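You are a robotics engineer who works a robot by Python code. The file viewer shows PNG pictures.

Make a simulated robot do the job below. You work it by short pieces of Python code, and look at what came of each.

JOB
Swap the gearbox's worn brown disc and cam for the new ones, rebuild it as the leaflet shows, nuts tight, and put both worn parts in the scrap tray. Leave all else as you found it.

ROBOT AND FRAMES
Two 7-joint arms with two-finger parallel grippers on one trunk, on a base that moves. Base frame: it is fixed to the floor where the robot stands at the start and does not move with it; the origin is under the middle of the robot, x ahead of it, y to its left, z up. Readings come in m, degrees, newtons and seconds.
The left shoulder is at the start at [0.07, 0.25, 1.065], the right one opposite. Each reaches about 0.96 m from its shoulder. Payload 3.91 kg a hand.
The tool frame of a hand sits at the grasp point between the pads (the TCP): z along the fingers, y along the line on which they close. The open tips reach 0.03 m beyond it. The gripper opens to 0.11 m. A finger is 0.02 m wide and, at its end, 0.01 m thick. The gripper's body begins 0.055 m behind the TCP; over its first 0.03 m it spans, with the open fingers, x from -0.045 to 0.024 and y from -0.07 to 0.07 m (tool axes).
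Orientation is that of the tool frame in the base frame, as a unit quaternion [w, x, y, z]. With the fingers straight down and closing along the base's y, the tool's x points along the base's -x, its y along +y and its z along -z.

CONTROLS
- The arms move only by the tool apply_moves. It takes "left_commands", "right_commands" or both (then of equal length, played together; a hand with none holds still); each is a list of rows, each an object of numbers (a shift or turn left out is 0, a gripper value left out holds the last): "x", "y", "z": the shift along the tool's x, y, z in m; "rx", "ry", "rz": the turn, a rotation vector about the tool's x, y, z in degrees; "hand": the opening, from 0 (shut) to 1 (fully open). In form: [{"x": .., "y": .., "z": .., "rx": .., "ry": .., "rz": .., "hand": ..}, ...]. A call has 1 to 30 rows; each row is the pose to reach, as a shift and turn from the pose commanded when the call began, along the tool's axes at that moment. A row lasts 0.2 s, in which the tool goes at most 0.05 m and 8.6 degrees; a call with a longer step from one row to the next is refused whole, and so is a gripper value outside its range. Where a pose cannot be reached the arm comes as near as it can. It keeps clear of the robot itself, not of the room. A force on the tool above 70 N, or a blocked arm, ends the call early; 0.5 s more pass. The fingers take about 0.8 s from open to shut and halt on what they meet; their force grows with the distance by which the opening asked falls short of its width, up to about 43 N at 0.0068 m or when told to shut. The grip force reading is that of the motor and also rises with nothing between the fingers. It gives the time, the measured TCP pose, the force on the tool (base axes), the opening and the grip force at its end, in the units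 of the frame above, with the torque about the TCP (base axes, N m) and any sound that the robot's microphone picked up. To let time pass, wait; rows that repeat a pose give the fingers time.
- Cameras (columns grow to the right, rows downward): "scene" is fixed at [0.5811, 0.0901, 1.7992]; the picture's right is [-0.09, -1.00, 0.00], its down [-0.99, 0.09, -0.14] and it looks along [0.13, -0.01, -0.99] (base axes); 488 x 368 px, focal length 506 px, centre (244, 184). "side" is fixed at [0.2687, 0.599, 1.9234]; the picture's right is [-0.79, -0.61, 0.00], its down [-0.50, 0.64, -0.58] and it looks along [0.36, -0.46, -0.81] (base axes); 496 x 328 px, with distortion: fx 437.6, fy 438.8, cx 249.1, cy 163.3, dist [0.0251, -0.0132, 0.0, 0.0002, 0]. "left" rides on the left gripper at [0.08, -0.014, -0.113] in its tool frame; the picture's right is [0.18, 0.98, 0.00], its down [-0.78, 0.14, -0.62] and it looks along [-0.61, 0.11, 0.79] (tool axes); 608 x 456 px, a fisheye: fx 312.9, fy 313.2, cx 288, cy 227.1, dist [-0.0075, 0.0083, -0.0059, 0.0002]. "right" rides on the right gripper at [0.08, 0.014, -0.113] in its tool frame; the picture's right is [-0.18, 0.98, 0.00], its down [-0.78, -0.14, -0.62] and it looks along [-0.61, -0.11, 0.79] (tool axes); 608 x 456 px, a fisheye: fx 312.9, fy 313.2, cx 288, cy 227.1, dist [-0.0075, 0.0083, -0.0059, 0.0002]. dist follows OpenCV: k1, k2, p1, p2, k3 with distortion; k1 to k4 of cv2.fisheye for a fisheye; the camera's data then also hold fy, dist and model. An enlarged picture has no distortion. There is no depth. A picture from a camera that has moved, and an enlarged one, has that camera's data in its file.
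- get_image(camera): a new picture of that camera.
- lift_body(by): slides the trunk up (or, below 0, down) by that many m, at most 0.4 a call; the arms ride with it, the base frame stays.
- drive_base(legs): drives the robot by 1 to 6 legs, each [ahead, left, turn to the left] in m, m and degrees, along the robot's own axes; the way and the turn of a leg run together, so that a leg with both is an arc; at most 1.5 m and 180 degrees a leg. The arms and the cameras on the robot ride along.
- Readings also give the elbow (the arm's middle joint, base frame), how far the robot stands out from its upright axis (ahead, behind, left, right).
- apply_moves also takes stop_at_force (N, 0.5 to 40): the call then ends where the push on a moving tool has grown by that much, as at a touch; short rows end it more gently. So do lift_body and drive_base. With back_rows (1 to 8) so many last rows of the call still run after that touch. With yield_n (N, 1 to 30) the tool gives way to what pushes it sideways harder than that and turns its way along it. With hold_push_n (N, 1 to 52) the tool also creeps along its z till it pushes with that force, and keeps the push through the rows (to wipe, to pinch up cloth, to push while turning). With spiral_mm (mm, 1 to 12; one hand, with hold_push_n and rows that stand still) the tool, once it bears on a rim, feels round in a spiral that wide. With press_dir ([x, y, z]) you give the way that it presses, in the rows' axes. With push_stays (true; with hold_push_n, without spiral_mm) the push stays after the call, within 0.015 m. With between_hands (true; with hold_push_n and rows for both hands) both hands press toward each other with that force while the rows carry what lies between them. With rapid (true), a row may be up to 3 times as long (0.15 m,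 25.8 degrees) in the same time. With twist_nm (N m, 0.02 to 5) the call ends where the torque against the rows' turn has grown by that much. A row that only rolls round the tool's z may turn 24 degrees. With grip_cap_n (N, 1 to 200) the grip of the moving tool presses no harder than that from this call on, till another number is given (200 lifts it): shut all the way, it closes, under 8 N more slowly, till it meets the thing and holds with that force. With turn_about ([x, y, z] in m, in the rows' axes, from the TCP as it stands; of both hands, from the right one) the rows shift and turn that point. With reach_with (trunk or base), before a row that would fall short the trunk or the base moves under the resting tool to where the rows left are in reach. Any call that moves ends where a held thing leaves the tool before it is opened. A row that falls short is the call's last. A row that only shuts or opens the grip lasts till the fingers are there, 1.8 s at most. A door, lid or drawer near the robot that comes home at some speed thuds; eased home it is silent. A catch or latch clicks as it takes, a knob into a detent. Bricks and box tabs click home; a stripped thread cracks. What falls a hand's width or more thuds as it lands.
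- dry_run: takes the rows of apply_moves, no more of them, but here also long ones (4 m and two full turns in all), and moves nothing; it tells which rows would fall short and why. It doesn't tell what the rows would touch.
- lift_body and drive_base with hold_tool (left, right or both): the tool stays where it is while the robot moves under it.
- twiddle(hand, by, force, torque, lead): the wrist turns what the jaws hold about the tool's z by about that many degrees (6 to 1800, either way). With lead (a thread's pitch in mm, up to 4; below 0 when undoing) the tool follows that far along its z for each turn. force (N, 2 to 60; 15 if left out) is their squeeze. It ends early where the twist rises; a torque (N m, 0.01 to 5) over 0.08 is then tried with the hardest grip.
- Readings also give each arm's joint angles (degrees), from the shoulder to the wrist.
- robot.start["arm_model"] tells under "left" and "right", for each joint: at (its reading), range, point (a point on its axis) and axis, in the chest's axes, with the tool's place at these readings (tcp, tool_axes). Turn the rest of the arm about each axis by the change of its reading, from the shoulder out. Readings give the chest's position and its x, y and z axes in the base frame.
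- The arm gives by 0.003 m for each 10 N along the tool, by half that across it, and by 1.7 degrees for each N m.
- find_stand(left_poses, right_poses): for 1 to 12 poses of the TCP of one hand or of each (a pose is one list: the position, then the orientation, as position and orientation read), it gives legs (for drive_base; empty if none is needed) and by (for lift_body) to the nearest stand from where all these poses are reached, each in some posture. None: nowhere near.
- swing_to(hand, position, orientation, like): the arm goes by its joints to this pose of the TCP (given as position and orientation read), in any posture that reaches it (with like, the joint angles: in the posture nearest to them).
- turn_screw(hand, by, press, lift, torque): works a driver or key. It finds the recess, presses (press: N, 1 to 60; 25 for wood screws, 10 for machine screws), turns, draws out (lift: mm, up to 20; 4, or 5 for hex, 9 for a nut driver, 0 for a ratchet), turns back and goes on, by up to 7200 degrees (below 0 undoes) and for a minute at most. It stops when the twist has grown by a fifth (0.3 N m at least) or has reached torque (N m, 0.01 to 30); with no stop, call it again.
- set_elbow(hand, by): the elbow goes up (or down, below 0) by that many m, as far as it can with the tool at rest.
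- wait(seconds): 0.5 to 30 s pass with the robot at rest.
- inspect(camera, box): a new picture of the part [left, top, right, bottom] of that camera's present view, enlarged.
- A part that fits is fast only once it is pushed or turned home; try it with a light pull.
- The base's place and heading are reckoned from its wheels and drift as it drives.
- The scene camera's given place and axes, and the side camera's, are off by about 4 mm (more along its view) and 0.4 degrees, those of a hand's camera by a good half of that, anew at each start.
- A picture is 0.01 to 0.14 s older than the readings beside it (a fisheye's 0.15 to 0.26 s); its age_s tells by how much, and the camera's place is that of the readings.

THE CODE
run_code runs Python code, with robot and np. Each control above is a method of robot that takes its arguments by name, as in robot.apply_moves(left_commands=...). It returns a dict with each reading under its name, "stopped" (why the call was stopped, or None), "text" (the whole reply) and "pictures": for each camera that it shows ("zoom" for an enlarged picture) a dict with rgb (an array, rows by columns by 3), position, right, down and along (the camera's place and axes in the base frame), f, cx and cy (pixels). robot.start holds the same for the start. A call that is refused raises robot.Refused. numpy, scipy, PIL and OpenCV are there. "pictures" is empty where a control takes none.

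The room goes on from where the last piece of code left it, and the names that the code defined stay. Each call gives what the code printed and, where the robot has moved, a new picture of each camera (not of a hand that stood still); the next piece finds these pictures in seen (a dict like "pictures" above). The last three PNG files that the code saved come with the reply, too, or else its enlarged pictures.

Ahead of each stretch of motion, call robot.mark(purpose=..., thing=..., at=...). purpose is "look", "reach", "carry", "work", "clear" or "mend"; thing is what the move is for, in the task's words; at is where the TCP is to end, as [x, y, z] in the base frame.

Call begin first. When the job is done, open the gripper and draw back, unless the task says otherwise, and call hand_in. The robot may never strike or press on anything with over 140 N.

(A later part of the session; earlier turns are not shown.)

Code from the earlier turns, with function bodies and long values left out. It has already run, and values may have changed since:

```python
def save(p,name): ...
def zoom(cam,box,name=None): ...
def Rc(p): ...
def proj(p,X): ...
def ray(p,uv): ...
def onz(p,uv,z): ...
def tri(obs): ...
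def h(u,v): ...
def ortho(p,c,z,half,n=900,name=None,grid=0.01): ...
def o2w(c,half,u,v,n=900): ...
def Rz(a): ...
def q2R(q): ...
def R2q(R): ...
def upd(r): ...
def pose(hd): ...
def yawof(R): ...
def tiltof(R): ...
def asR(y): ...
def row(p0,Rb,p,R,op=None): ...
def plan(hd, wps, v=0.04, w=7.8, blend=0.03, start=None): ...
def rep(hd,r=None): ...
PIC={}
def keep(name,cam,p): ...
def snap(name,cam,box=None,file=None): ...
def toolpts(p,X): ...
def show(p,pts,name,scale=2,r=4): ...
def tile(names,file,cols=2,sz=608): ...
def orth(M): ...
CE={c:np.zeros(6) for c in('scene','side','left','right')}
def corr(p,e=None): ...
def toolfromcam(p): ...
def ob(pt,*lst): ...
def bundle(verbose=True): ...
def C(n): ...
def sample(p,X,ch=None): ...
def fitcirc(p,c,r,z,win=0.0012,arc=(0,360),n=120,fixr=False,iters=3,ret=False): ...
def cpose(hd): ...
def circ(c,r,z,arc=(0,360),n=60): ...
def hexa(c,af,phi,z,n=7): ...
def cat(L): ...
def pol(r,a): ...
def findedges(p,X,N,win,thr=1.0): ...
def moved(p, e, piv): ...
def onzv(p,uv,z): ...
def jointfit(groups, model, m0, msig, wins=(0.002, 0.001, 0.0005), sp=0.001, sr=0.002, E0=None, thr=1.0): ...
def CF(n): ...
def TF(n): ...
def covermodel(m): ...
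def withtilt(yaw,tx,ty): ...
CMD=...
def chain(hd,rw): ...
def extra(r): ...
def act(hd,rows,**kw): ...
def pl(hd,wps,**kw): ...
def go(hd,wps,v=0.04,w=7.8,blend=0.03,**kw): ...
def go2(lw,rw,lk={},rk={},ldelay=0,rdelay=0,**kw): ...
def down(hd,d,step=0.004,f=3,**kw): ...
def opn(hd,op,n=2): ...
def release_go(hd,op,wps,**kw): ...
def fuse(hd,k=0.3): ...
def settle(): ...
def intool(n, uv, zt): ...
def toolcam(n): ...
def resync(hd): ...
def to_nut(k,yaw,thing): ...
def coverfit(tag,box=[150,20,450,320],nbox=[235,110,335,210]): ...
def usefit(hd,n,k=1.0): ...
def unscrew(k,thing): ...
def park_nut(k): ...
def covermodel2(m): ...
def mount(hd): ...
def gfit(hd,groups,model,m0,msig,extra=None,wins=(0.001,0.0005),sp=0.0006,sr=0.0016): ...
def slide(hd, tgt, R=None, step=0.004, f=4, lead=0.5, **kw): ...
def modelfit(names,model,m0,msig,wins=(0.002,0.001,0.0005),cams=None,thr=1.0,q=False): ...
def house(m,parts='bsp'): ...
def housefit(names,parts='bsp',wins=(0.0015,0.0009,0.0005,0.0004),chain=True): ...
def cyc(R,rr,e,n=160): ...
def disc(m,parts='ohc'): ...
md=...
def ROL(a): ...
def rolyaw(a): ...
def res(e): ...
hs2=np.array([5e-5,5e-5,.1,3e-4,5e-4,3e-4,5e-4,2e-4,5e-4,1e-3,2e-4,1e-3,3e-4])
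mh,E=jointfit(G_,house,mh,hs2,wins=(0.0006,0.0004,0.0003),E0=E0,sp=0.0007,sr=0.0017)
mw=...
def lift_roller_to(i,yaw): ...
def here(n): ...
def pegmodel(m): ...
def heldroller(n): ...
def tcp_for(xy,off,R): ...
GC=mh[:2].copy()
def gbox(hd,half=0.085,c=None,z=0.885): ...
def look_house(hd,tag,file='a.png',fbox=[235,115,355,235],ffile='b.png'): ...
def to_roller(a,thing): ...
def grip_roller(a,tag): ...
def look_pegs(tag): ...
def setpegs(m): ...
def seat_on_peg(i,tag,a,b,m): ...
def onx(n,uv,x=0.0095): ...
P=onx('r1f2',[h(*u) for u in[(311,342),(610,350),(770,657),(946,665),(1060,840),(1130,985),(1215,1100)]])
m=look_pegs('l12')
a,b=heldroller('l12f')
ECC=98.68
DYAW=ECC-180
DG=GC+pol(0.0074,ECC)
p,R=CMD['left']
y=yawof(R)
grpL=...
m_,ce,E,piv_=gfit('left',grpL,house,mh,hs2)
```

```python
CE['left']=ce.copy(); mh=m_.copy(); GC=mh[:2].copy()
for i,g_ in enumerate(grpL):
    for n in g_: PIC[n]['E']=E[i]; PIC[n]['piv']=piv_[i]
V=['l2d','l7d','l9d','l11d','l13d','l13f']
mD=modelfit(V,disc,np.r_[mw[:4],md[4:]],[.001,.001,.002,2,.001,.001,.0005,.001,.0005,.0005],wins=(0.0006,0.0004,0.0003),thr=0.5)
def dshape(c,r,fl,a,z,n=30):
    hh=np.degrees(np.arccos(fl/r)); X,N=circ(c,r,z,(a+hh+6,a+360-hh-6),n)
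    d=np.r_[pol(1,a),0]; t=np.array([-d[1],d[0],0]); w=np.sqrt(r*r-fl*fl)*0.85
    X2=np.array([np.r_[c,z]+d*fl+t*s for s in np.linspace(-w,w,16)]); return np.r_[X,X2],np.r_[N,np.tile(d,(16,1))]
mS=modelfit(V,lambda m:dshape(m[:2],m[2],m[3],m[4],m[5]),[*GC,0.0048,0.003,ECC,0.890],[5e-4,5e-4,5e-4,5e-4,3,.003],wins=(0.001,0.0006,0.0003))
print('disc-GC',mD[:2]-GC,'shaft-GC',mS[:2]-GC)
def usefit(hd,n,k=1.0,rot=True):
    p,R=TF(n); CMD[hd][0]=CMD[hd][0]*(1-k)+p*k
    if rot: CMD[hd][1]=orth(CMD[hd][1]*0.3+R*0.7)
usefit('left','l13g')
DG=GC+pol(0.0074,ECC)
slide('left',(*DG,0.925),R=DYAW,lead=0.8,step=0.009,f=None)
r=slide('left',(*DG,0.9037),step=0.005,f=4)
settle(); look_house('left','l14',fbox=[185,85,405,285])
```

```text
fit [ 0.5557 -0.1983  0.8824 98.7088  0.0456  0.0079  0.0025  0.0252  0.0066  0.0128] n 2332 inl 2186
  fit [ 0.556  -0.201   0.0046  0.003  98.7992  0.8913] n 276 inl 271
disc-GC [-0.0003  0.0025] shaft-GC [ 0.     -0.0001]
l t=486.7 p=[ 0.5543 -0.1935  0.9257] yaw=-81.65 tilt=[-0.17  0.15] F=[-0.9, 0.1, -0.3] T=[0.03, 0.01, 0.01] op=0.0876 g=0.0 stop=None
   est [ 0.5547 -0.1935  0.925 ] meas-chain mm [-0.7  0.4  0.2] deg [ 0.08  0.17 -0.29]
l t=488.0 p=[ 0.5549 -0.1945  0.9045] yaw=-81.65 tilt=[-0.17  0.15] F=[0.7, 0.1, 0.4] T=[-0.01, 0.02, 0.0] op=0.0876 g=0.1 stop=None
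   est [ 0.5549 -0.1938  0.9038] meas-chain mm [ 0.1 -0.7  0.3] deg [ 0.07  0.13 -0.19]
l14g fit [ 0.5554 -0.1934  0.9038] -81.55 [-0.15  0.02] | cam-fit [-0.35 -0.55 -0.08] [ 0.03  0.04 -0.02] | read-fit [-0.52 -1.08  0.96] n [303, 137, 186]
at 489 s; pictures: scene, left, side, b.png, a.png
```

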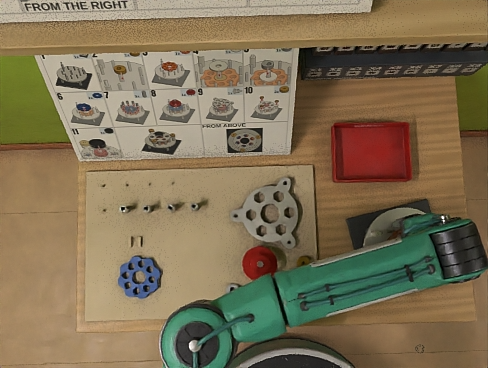

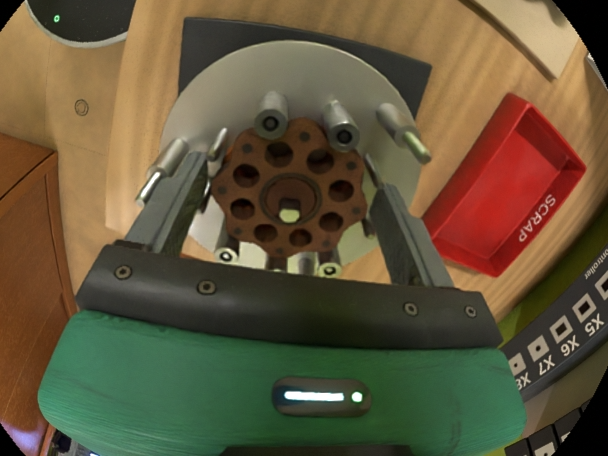

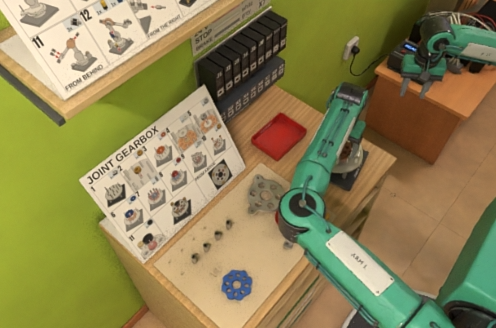

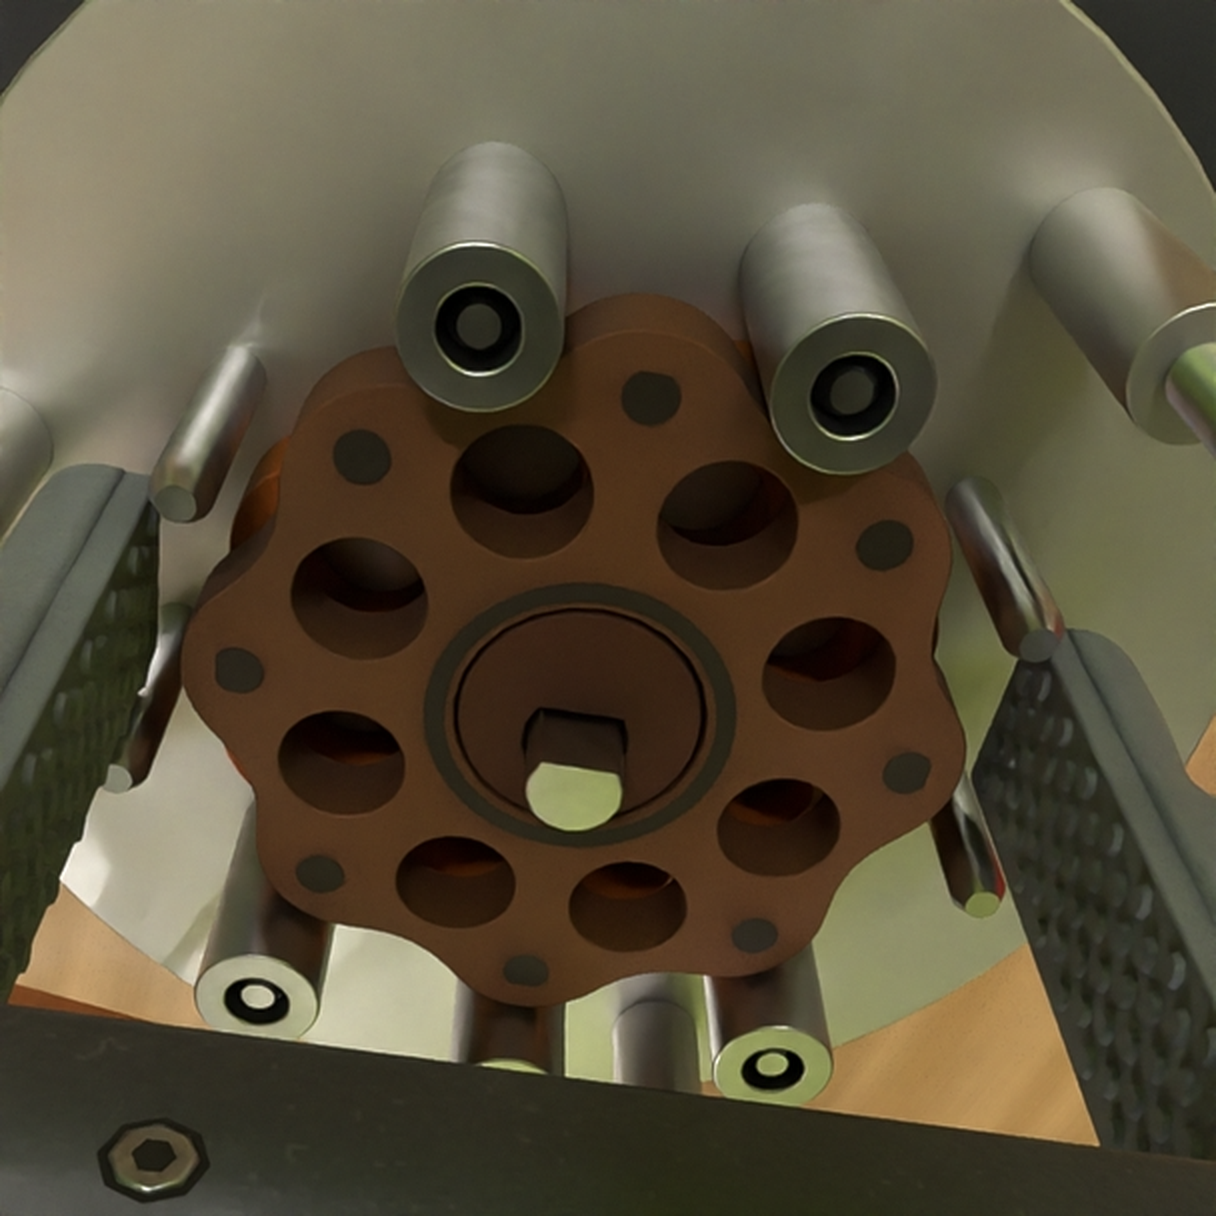

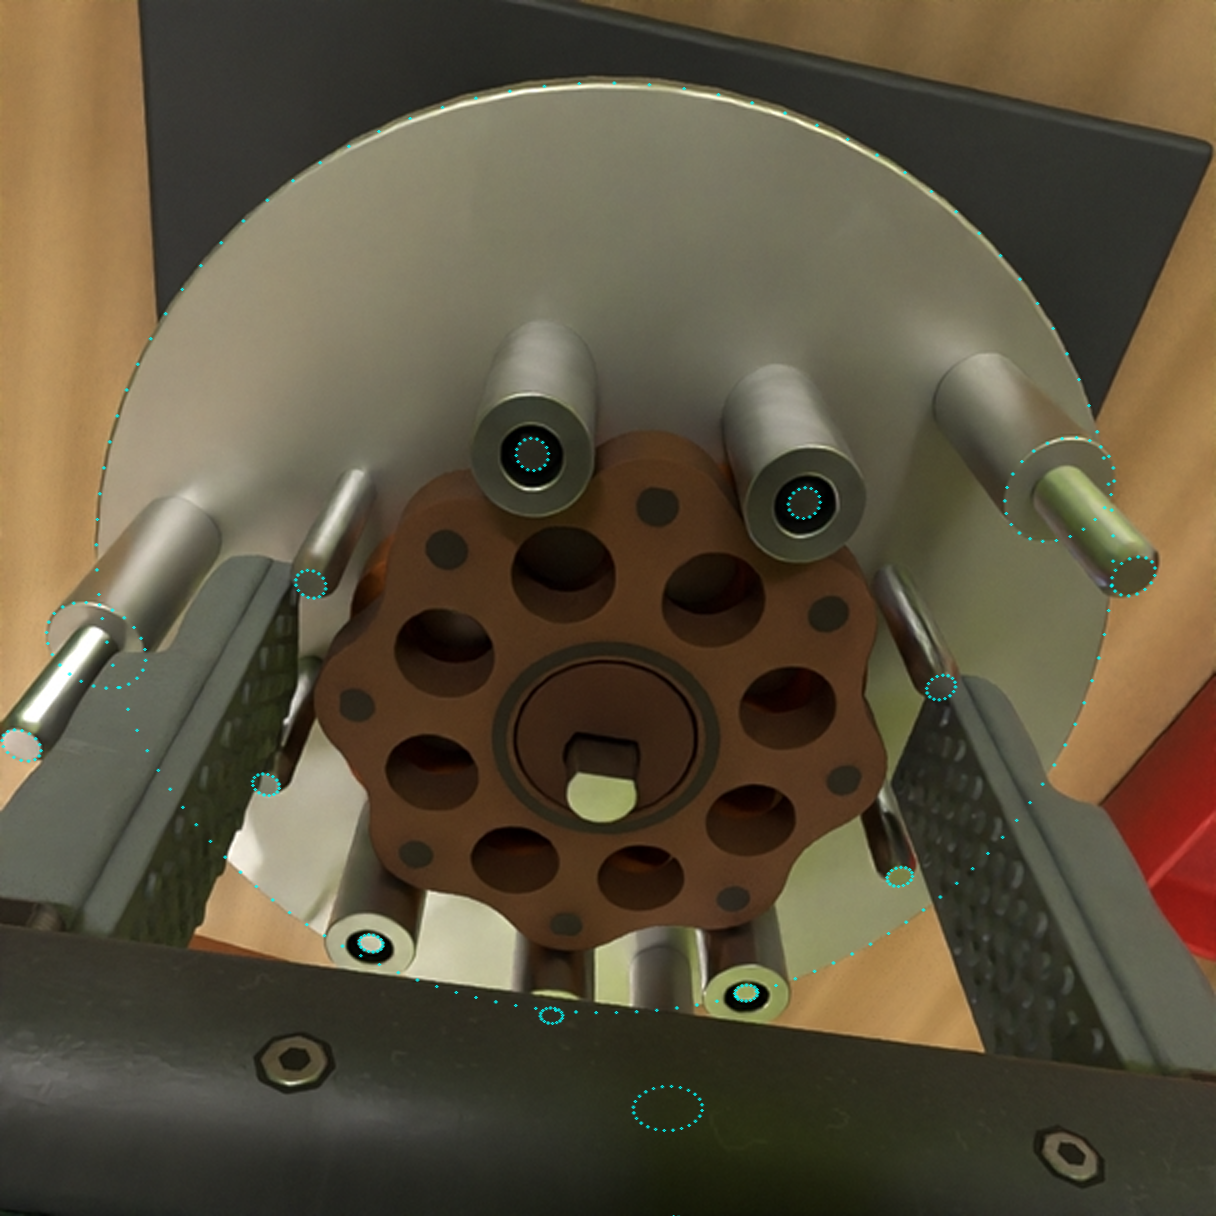

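```python
usefit('left','l14g')
act('left',[dict(y=-0.0005,hand=0.0)],grip_cap_n=20)
WDP=np.array([0.588,0.185])
robot.mark(purpose='carry',thing='worn brown disc out to the mat',at=[*WDP,0.84])
r=slide('left',CMD['left'][0]+[0,0,0.025],f=7,step=0.004)
settle(); look_house('left','l15',fbox=[185,85,405,285])
def helddisc(n,z0=-0.0213,x0=0.0049,ph0=0,sig=(.003,.002,.002,3)):
    t=toolcam(n)
    def mod(m):
        X,N=disc(np.r_[m[:4],mD[4:]]); c=np.array([m[0],m[1],m[2]])
        return X,N
    m=modelfit(None,mod,[x0,0,z0,ph0],sig,wins=(0.002,0.001,0.0005,0.0003),cams=[t],thr=0.5)
    return m
hd0=helddisc('l15f')
```

```text
l t=489.6 p=[ 0.5547 -0.194   0.9042] yaw=-81.65 tilt=[-0.26  0.22] F=[0.6, 0.0, 0.1] T=[0.0, -0.04, 0.01] op=0.0797 g=21.1 stop=None
   est [ 0.555  -0.1937  0.9039] meas-chain mm [ 0.2 -0.7  0.1] deg [ 0.18  0.14 -0.12]
l t=491.9 p=[ 0.5541 -0.194   0.9286] yaw=-81.56 tilt=[-0.35  0.3 ] F=[-0.1, 1.4, -1.1] T=[0.0, 0.04, -0.02] op=0.0797 g=20.8 stop=None
   est [ 0.5547 -0.1938  0.9287] meas-chain mm [-1.1 -0.3 -0.6] deg [0.14 0.19 0.04]
l15g fit [ 0.5545 -0.1934  0.9283] -81.57 [-0.31  0.17] | cam-fit [-0.77 -0.46 -0.52] [0.   0.1  0.07] | read-fit [-0.41 -0.48  0.29] n [302, 124, 222]
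  fit [ 0.0042 -0.0002 -0.0213  0.1957] n 400 inl 367
at 492 s; pictures: scene, left, side, b.png, a.png
```

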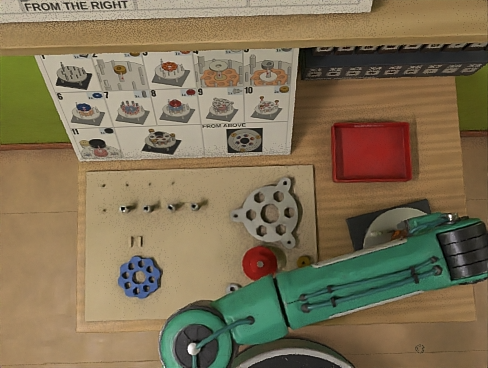

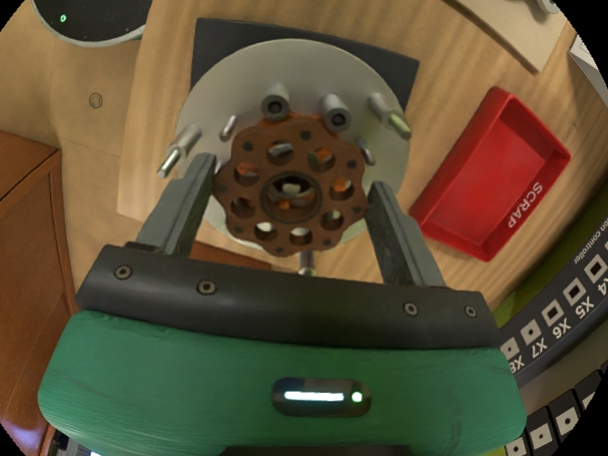

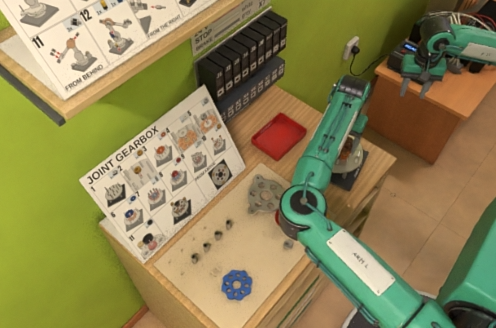

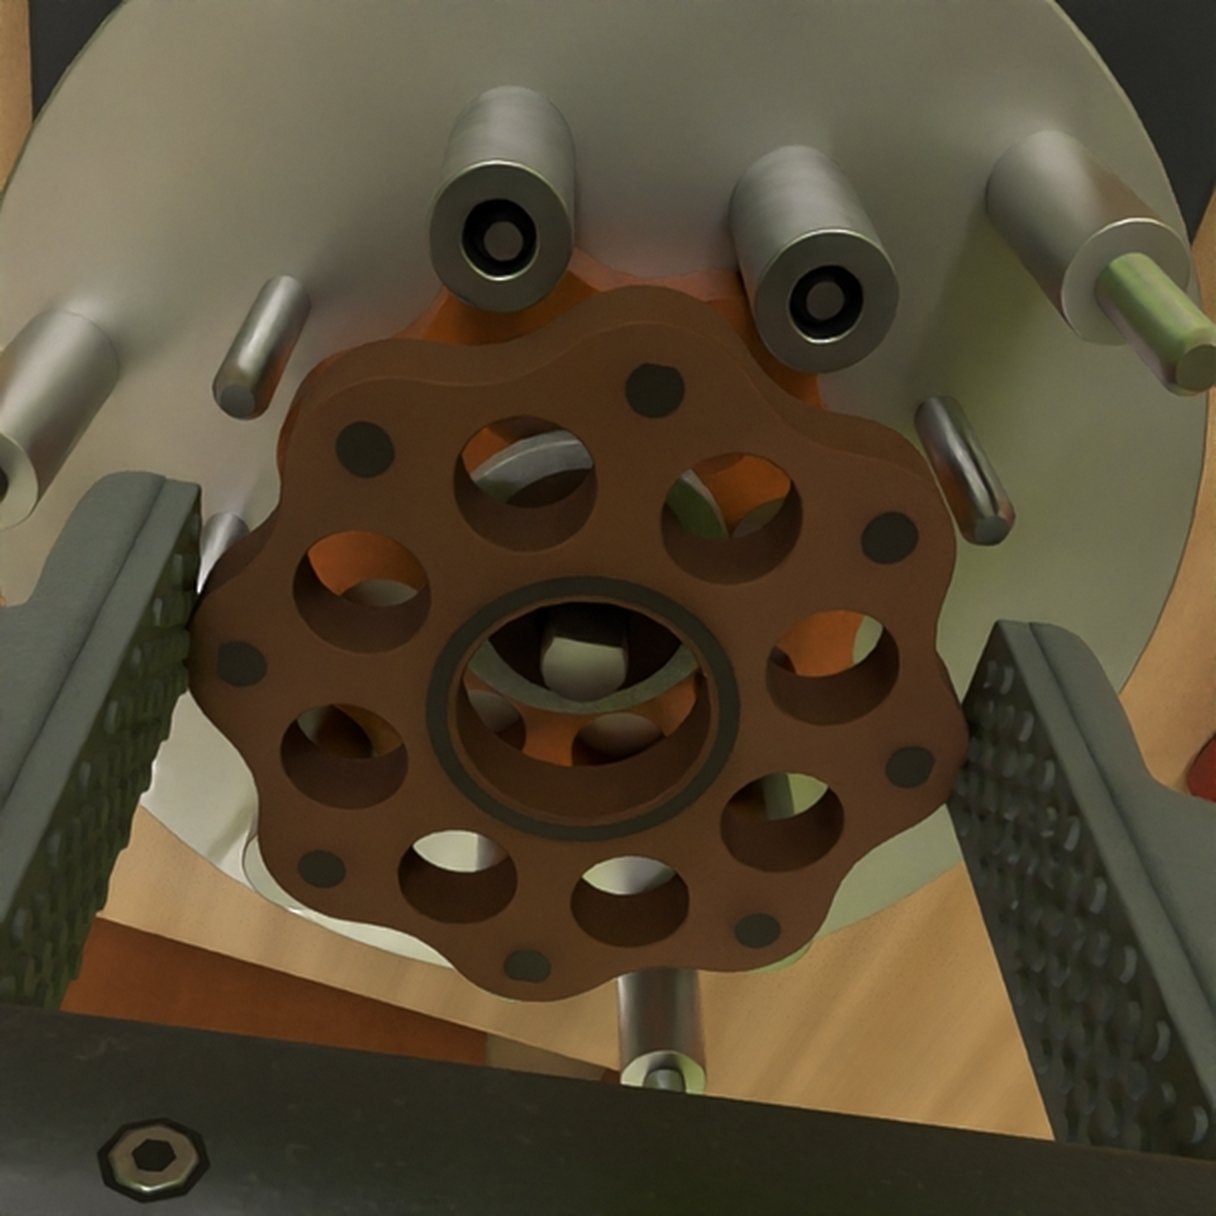

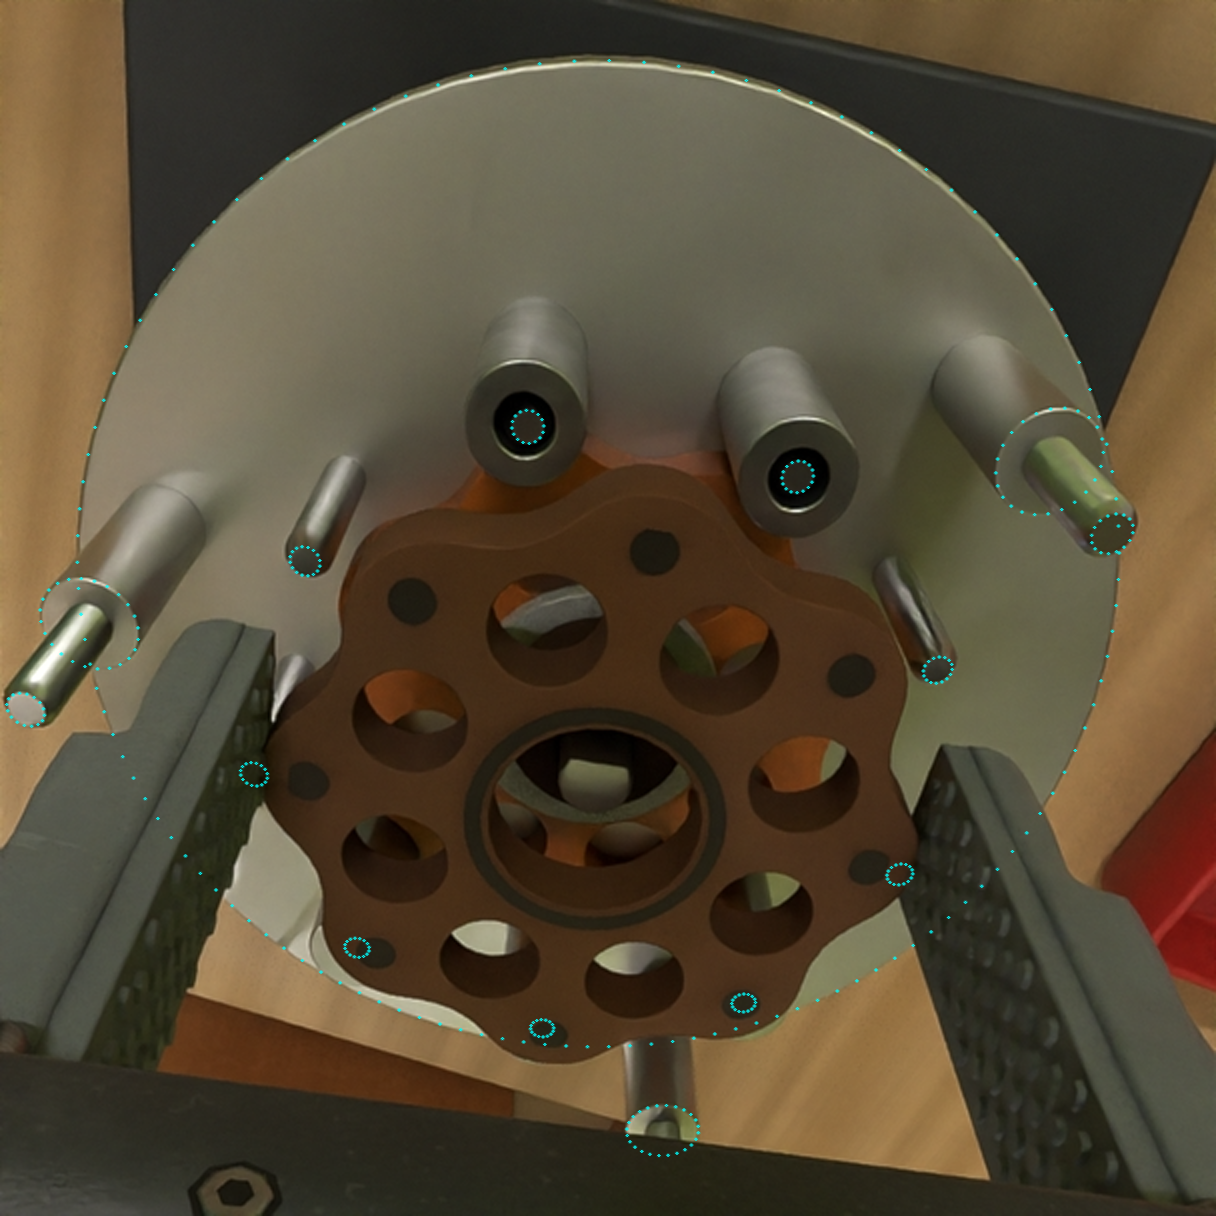

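```python
usefit('left','l15g'); p=CMD['left'][0]; q=WDP+pol(0.0042,ECC)
go('left',[((p[0],p[1],0.98),DYAW),((0.582,0.12,0.965),DYAW),((*q,0.91),DYAW),((*q,0.848),DYAW)],blend=0.018)
r=down('left',0.014,step=0.003,f=3); assert r['stopped']
WD_AT=CMD['left'][0].copy()
snap('l16g','left',[100,20,480,300])
robot.mark(purpose='clear',thing='worn brown disc',at=[*q,0.88])
act('left',[dict(hand=0.09/0.11)])
CC=GC+pol(0.0025,ECC)
robot.mark(purpose='reach',thing='worn brown cam',at=[*CC,0.9045])
p=CMD['left'][0]
go('left',[((p[0],p[1],0.91),DYAW,0.09),((0.565,-0.07,0.975),DYAW,0.05),((*CC,0.975),DYAW,0.036),((*CC,0.935),DYAW,0.034)],blend=0.018)
settle(); look_house('left','l17')
```

```text
l t=495.9 p=[0.5866 0.1898 0.8472] yaw=-81.24 tilt=[ 0.25 -0.06] F=[-0.4, -0.3, -0.6] T=[-0.02, 0.0, 0.01] op=0.0797 g=21.3 stop=None
   est [0.5871 0.1893 0.8479] meas-chain mm [-0.9  0.5 -0.3] deg [ 0.01 -0.25  0.17]
l t=497.4 p=[0.5865 0.1916 0.8405] yaw=-81.24 tilt=[ 0.25 -0.06] F=[-0.4, -0.9, -0.3] T=[0.01, 0.0, 0.02] op=0.0797 g=20.2 stop=stopped in row 5 (left hand): the force on the tool changed by as much as was asked; the commanded pose now lies on the row's line, as far along as the tool got
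  > stopped in row 5 (left hand): the force on the tool changed by as much as was asked; the commanded pose now lies on the row's line, as far along as the tool got
   est [0.5869 0.191  0.84  ] meas-chain mm [-0.2  1.7  6.1] deg [-0.01 -0.19  0.11]
l t=497.9 p=[0.5857 0.1904 0.8409] yaw=-81.24 tilt=[0.16 0.01] F=[0.0, 0.2, 0.1] T=[-0.01, 0.01, -0.05] op=0.0896 g=0.0 stop=None
   est [0.5869 0.1907 0.84  ] meas-chain mm [ 0.  -1.   0.1] deg [ 0.05 -0.05  0.1 ]
l t=501.4 p=[ 0.5555 -0.1999  0.9346] yaw=-81.40 tilt=[-0.16 -0.01] F=[0.2, -0.4, 0.2] T=[0.0, 0.01, 0.01] op=0.0367 g=0.2 stop=None
   est [ 0.5555 -0.1987  0.9349] meas-chain mm [-0.3 -0.9 -0.4] deg [-0.04  0.22 -0.05]
l17g fit [ 0.5552 -0.1994  0.935 ] -81.40 [ 0.22 -0.09] | cam-fit [-0.11 -0.26  0.07] [ 0.07  0.27 -0.02] | read-fit [-0.16 -0.03 -1.13] n [333, 142, 34]
at 502 s; pictures: scene, left, side, b.png, a.png
```

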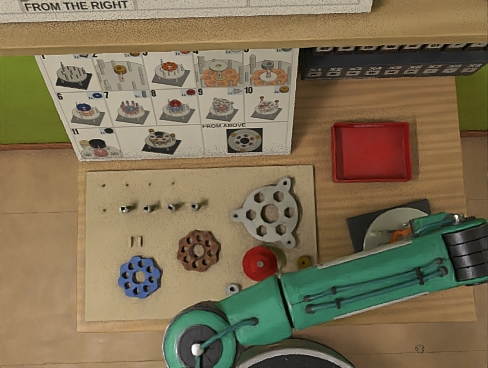

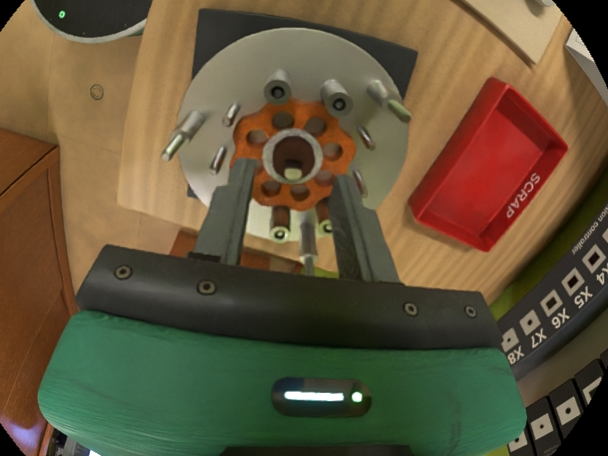

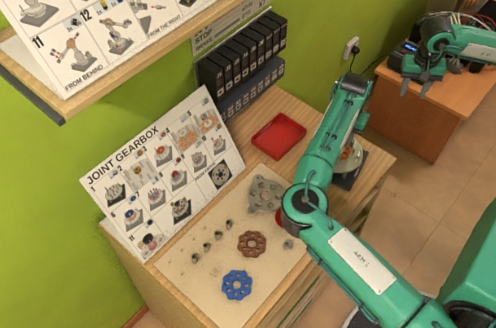

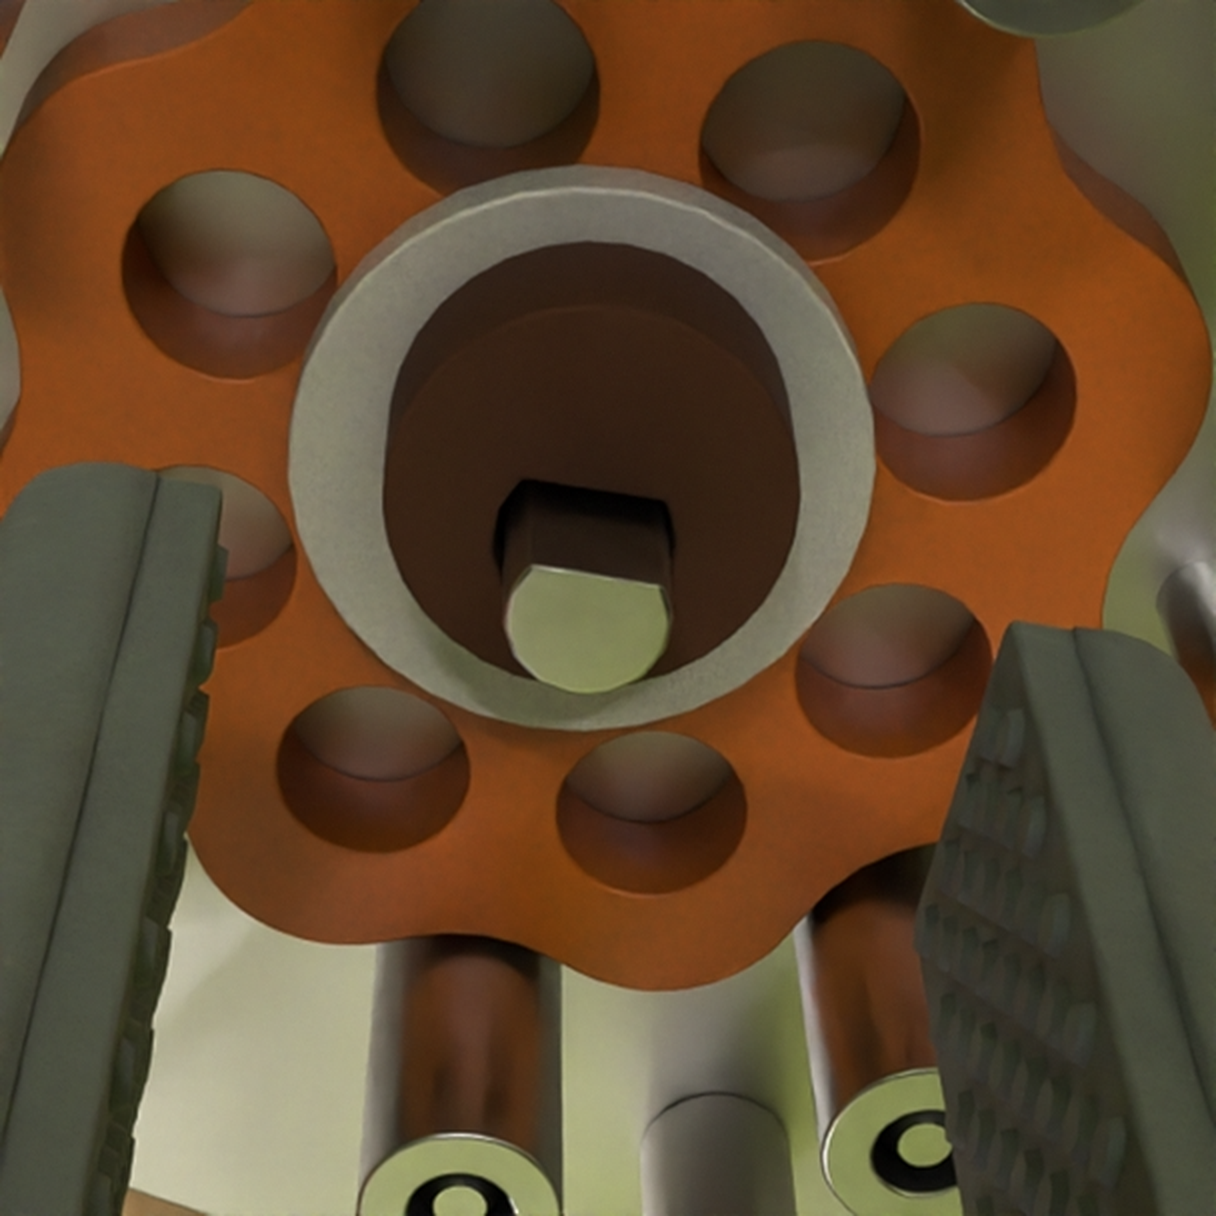

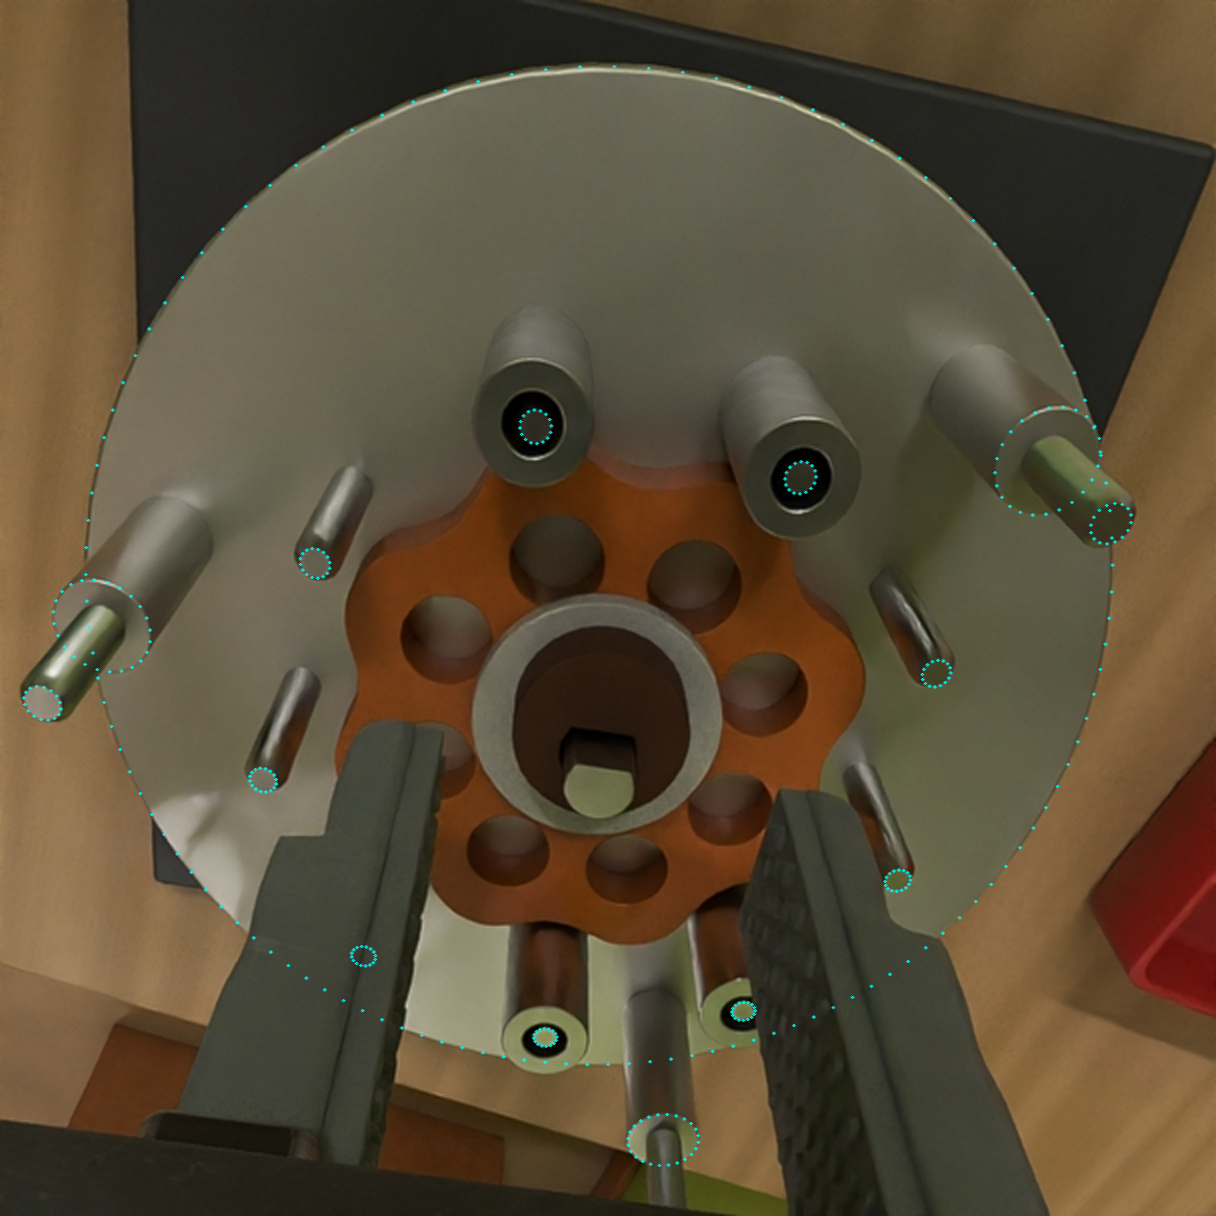

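```python
def odisc(m):
    X,N=disc(np.r_[m[:4],mD[4:]],'o'); L=[(X,N)]+[circ(np.array(m[:2])+pol(mD[7],m[3]+45*k),mD[8],m[2],n=24) for k in range(8)]
    return cat(L)
mO=modelfit(['l17d','l17f'],odisc,[*(GC-pol(0.0025,ECC)),0.869,ECC+22.5],[.001,.001,.002,2],wins=(0.001,0.0006,0.0003)); print(mO[:2]-GC)
mW=modelfit(['l17d','l17f'],lambda m:circ(m[:2],m[2],m[3],n=90),[*GC,0.018,0.872],[3e-4,3e-4,.001,.002],wins=(0.001,0.0006,0.0003))
mC=modelfit(['l17d','l17f'],lambda m:circ(m[:2],m[2],0.8824,(ECC+80,ECC+280),60),[*CC,0.0124],[1e-3,1e-3,3e-4],wins=(0.001,0.0006,0.0003)); print(mC[:2]-GC)
usefit('left','l17g')
r=slide('left',(*mC[:2],0.9043),R=DYAW,lead=0.5,step=0.005,f=4); assert not r['stopped']
act('left',[dict(hand=0.0)],grip_cap_n=18)
WCP=np.array([0.505,0.195])
robot.mark(purpose='carry',thing='worn brown cam out to the mat',at=[*WCP,0.84])
r=slide('left',CMD['left'][0]+[0,0,0.024],f=7,step=0.004)
settle(); look_house('left','l18')
```

```text
fit [  0.5564  -0.2033   0.8686 121.2541] n 603 inl 551
[ 0.0004 -0.0024]
  fit [ 0.5558 -0.2009  0.0182  0.8724] n 180 inl 180
  fit [ 0.5553 -0.198   0.0123] n 120 inl 105
[-0.0007  0.0029]
l t=503.7 p=[ 0.5554 -0.1988  0.9049] yaw=-81.40 tilt=[-0.26  0.22] F=[0.5, 0.4, 0.8] T=[0.01, -0.01, 0.03] op=0.0332 g=0.1 stop=None
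   est [ 0.5554 -0.198   0.9043] meas-chain mm [ 0.4 -0.   0.1] deg [ 0.12  0.22 -0.09]
l t=504.6 p=[ 0.5554 -0.1986  0.9049] yaw=-81.33 tilt=[-0.35  0.3 ] F=[0.1, -0.2, 0.0] T=[-0.01, -0.01, -0.01] op=0.0237 g=15.5 stop=None
   est [ 0.5555 -0.1983  0.9043] meas-chain mm [ 0.3 -0.8 -0.2] deg [ 0.23  0.24 -0.  ]
l t=506.4 p=[ 0.5553 -0.1979  0.928 ] yaw=-81.33 tilt=[-0.35  0.3 ] F=[0.3, 0.0, -0.3] T=[-0.02, 0.0, -0.02] op=0.0237 g=16.2 stop=None
   est [ 0.5555 -0.1982  0.9281] meas-chain mm [-0.   0.4 -0.5] deg [0.11 0.22 0.  ]
l18g fit [ 0.5559 -0.1976  0.9276] -81.35 [-0.29  0.16] | cam-fit [-1.4  -0.34  0.62] [0.04 0.05 0.02] | read-fit [-1.81 -0.78  1.93] n [325, 128, 3]
at 507 s; pictures: scene, left, side, b.png, a.png
```

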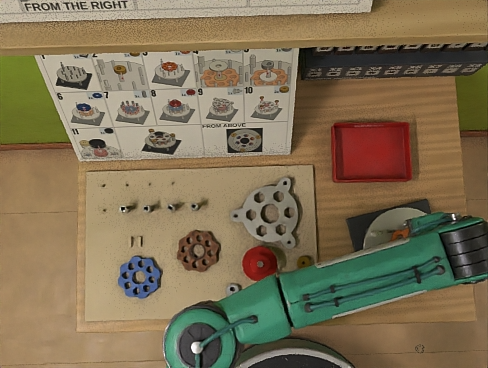

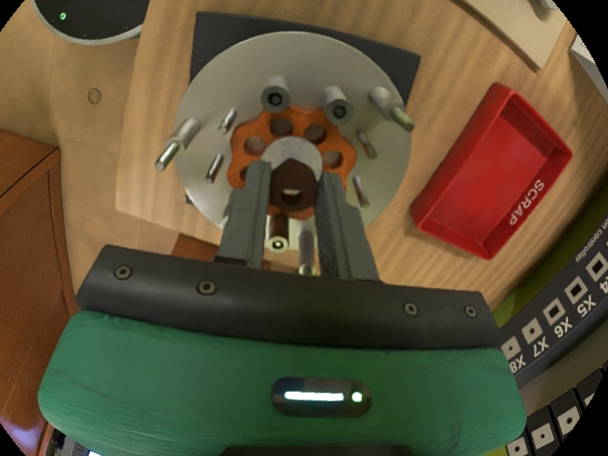

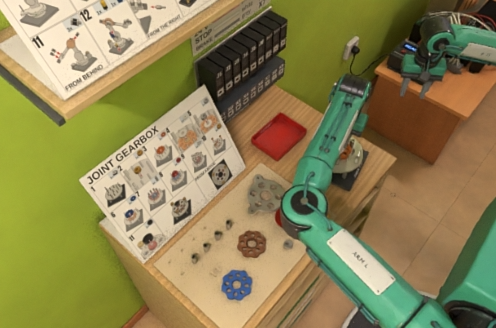

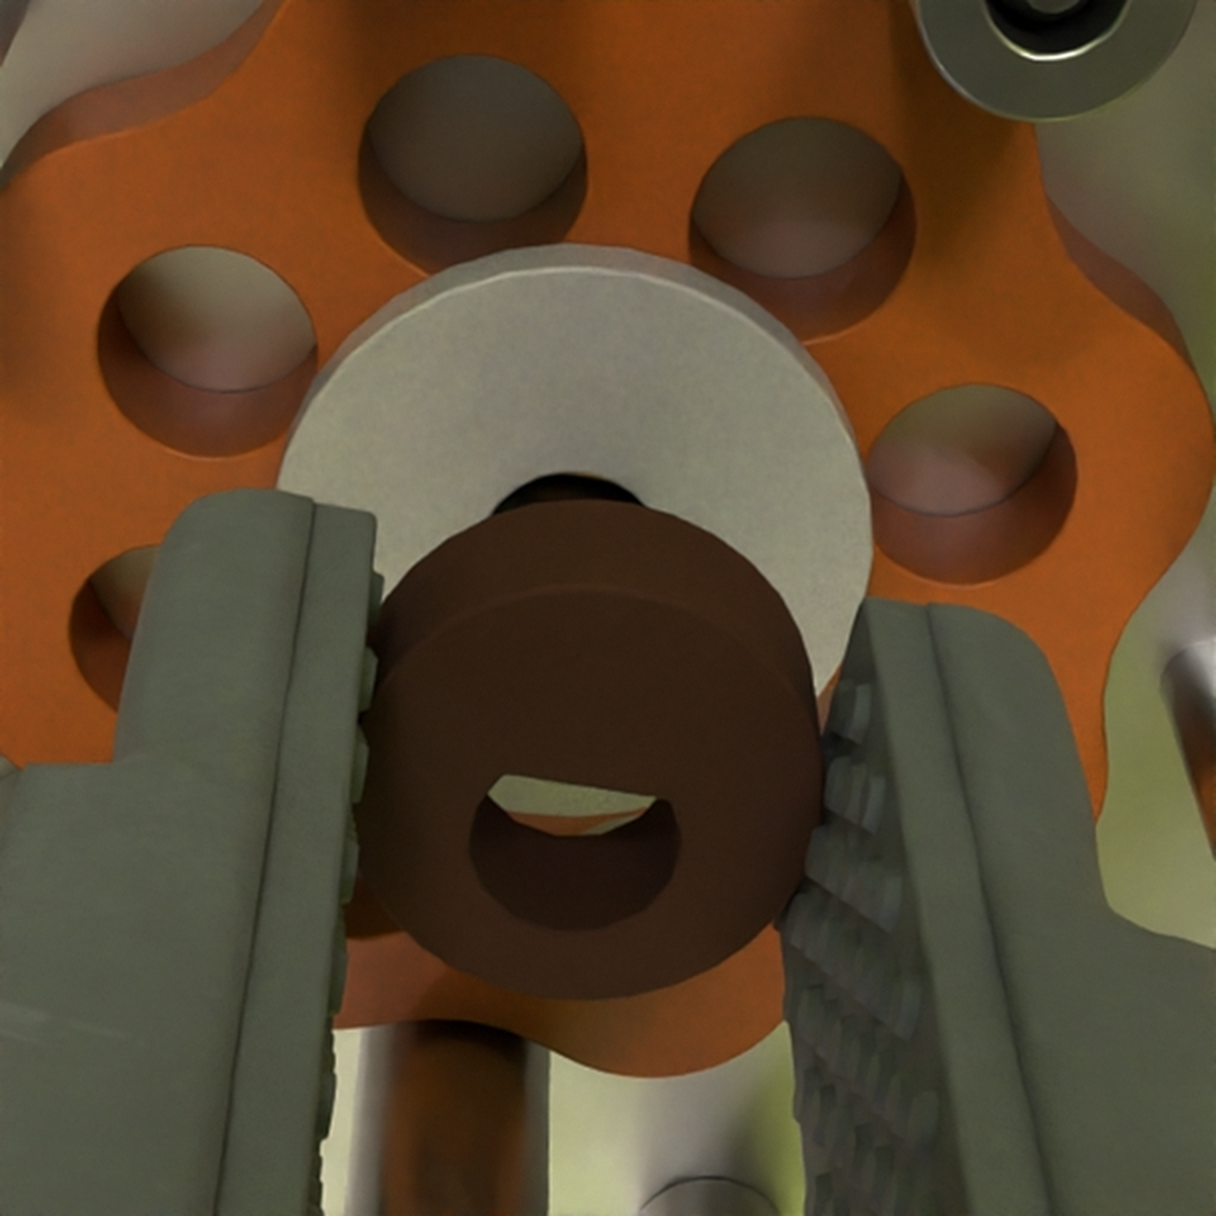

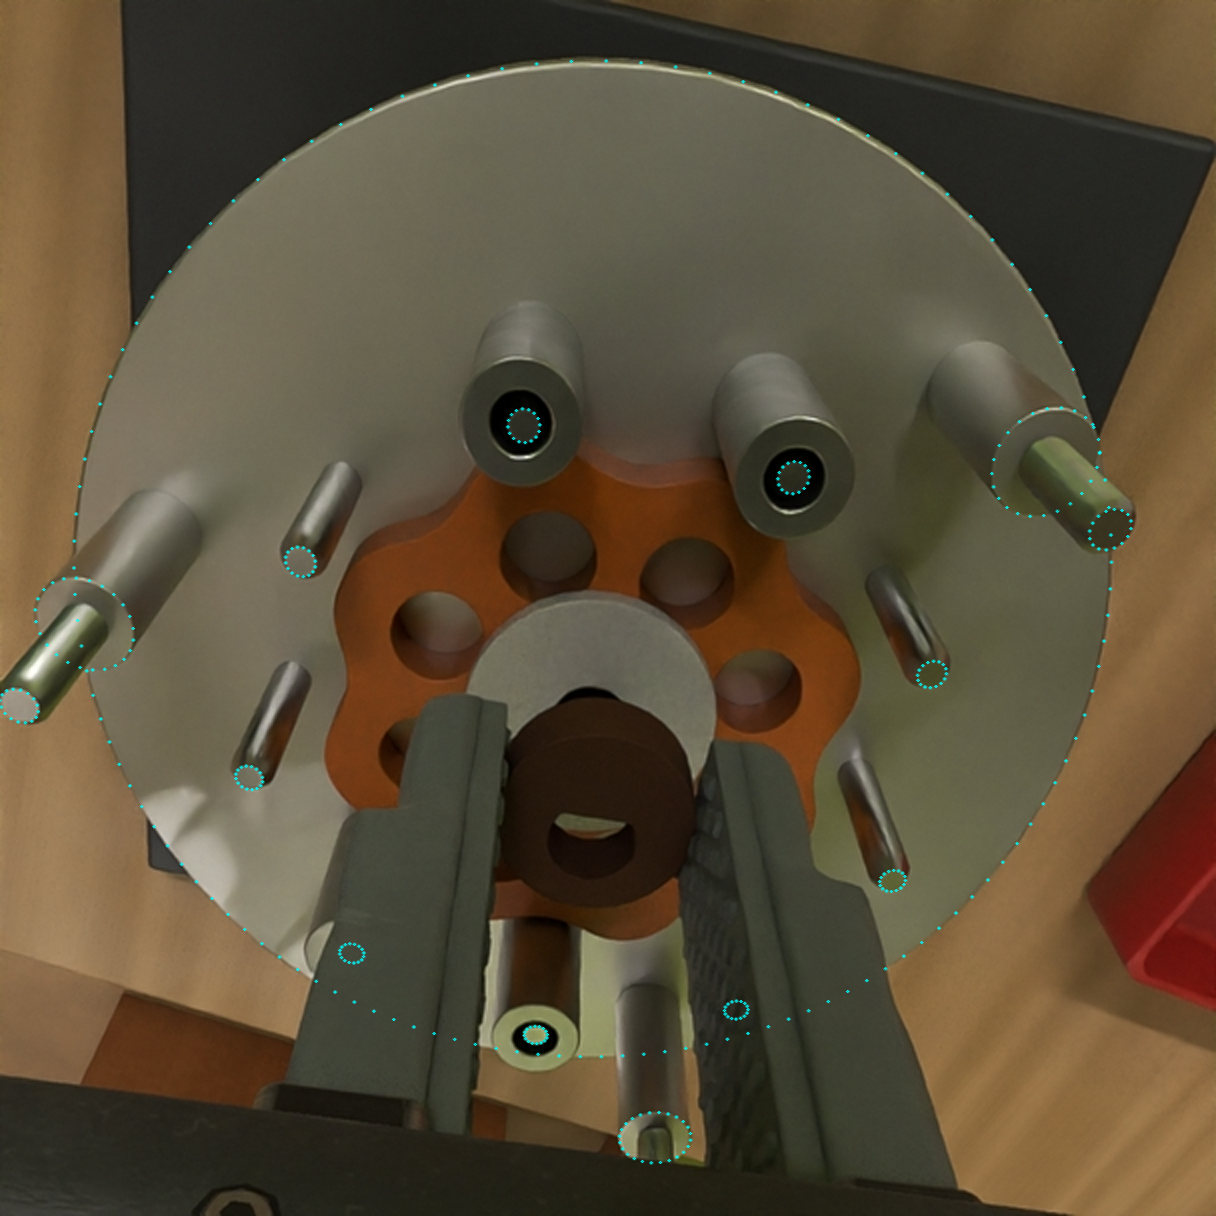

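```python
def cammodel(m):
    cx,cy,z,a,ro,ri,fl,e=m; c=np.array([cx,cy])
    return cat([circ(c,ro,z,n=72),dshape(c-pol(e,a),ri,fl,a,z,n=40)])
usefit('left','l18g'); p=CMD['left'][0]
go('left',[((p[0],p[1],0.98),DYAW),((0.512,0.13,0.965),-30),((*WCP,0.91),-12),((*WCP,0.848),-12)],blend=0.018)
r=down('left',0.014,step=0.003,f=3); assert r['stopped']
WC_AT=CMD['left'][0].copy()
robot.mark(purpose='clear',thing='worn brown cam',at=[*WCP,0.87])
act('left',[dict(hand=0.035/0.11)])
NC=np.array([0.508,0.124])
robot.mark(purpose='reach',thing='new grey cam',at=[*NC,0.84])
p=CMD['left'][0]
go('left',[((p[0],p[1],0.878),-12,0.035),((*NC,0.878),-8.3,0.036),((*NC,0.862),-8.3,0.036)],blend=0.012,v=0.025)
settle(); snap('l19f','left',[235,115,355,235],'a.png'); snap('l19g','left',[130,20,460,300],'b.png');
```

```text
l t=511.3 p=[0.5059 0.1946 0.8493] yaw=-12.29 tilt=[ 0.09 -0.24] F=[-0.5, 0.4, -0.2] T=[0.0, -0.05, -0.01] op=0.0237 g=15.8 stop=None
   est [0.5052 0.1948 0.8483] meas-chain mm [ 0.8 -0.6  1. ] deg [-0.29 -0.03 -0.25]
l t=512.7 p=[0.5047 0.1937 0.8404] yaw=-12.29 tilt=[ 0.09 -0.24] F=[0.4, 0.5, 0.2] T=[0.0, 0.01, -0.03] op=0.0237 g=15.9 stop=stopped in row 5 (left hand): the force on the tool changed by as much as was asked; the commanded pose now lies on the row's line, as far along as the tool got
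  > stopped in row 5 (left hand): the force on the tool changed by as much as was asked; the commanded pose now lies on the row's line, as far along as the tool got
   est [0.505  0.1932 0.8398] meas-chain mm [-0.3 -1.6  5.5] deg [-0.14 -0.11 -0.15]
l t=513.7 p=[0.5046 0.1936 0.8401] yaw=-12.29 tilt=[-0.01 -0.11] F=[0.1, 0.8, 0.2] T=[-0.02, -0.03, -0.02] op=0.0349 g=0.1 stop=None
   est [0.5049 0.1932 0.8397] meas-chain mm [-0.1 -0.1 -0.3] deg [ 0.02  0.03 -0.1 ]
l t=515.5 p=[0.5085 0.1246 0.8625] yaw=-8.26 tilt=[0.25 0.21] F=[-0.6, 0.9, -0.8] T=[0.01, 0.0, 0.0] op=0.0349 g=0.1 stop=None
   est [0.5082 0.1239 0.862 ] meas-chain mm [ 0.6 -0.5 -0. ] deg [ 0.14 -0.3   0.06]
at 516 s; pictures: scene, left, side, a.png, b.png
```

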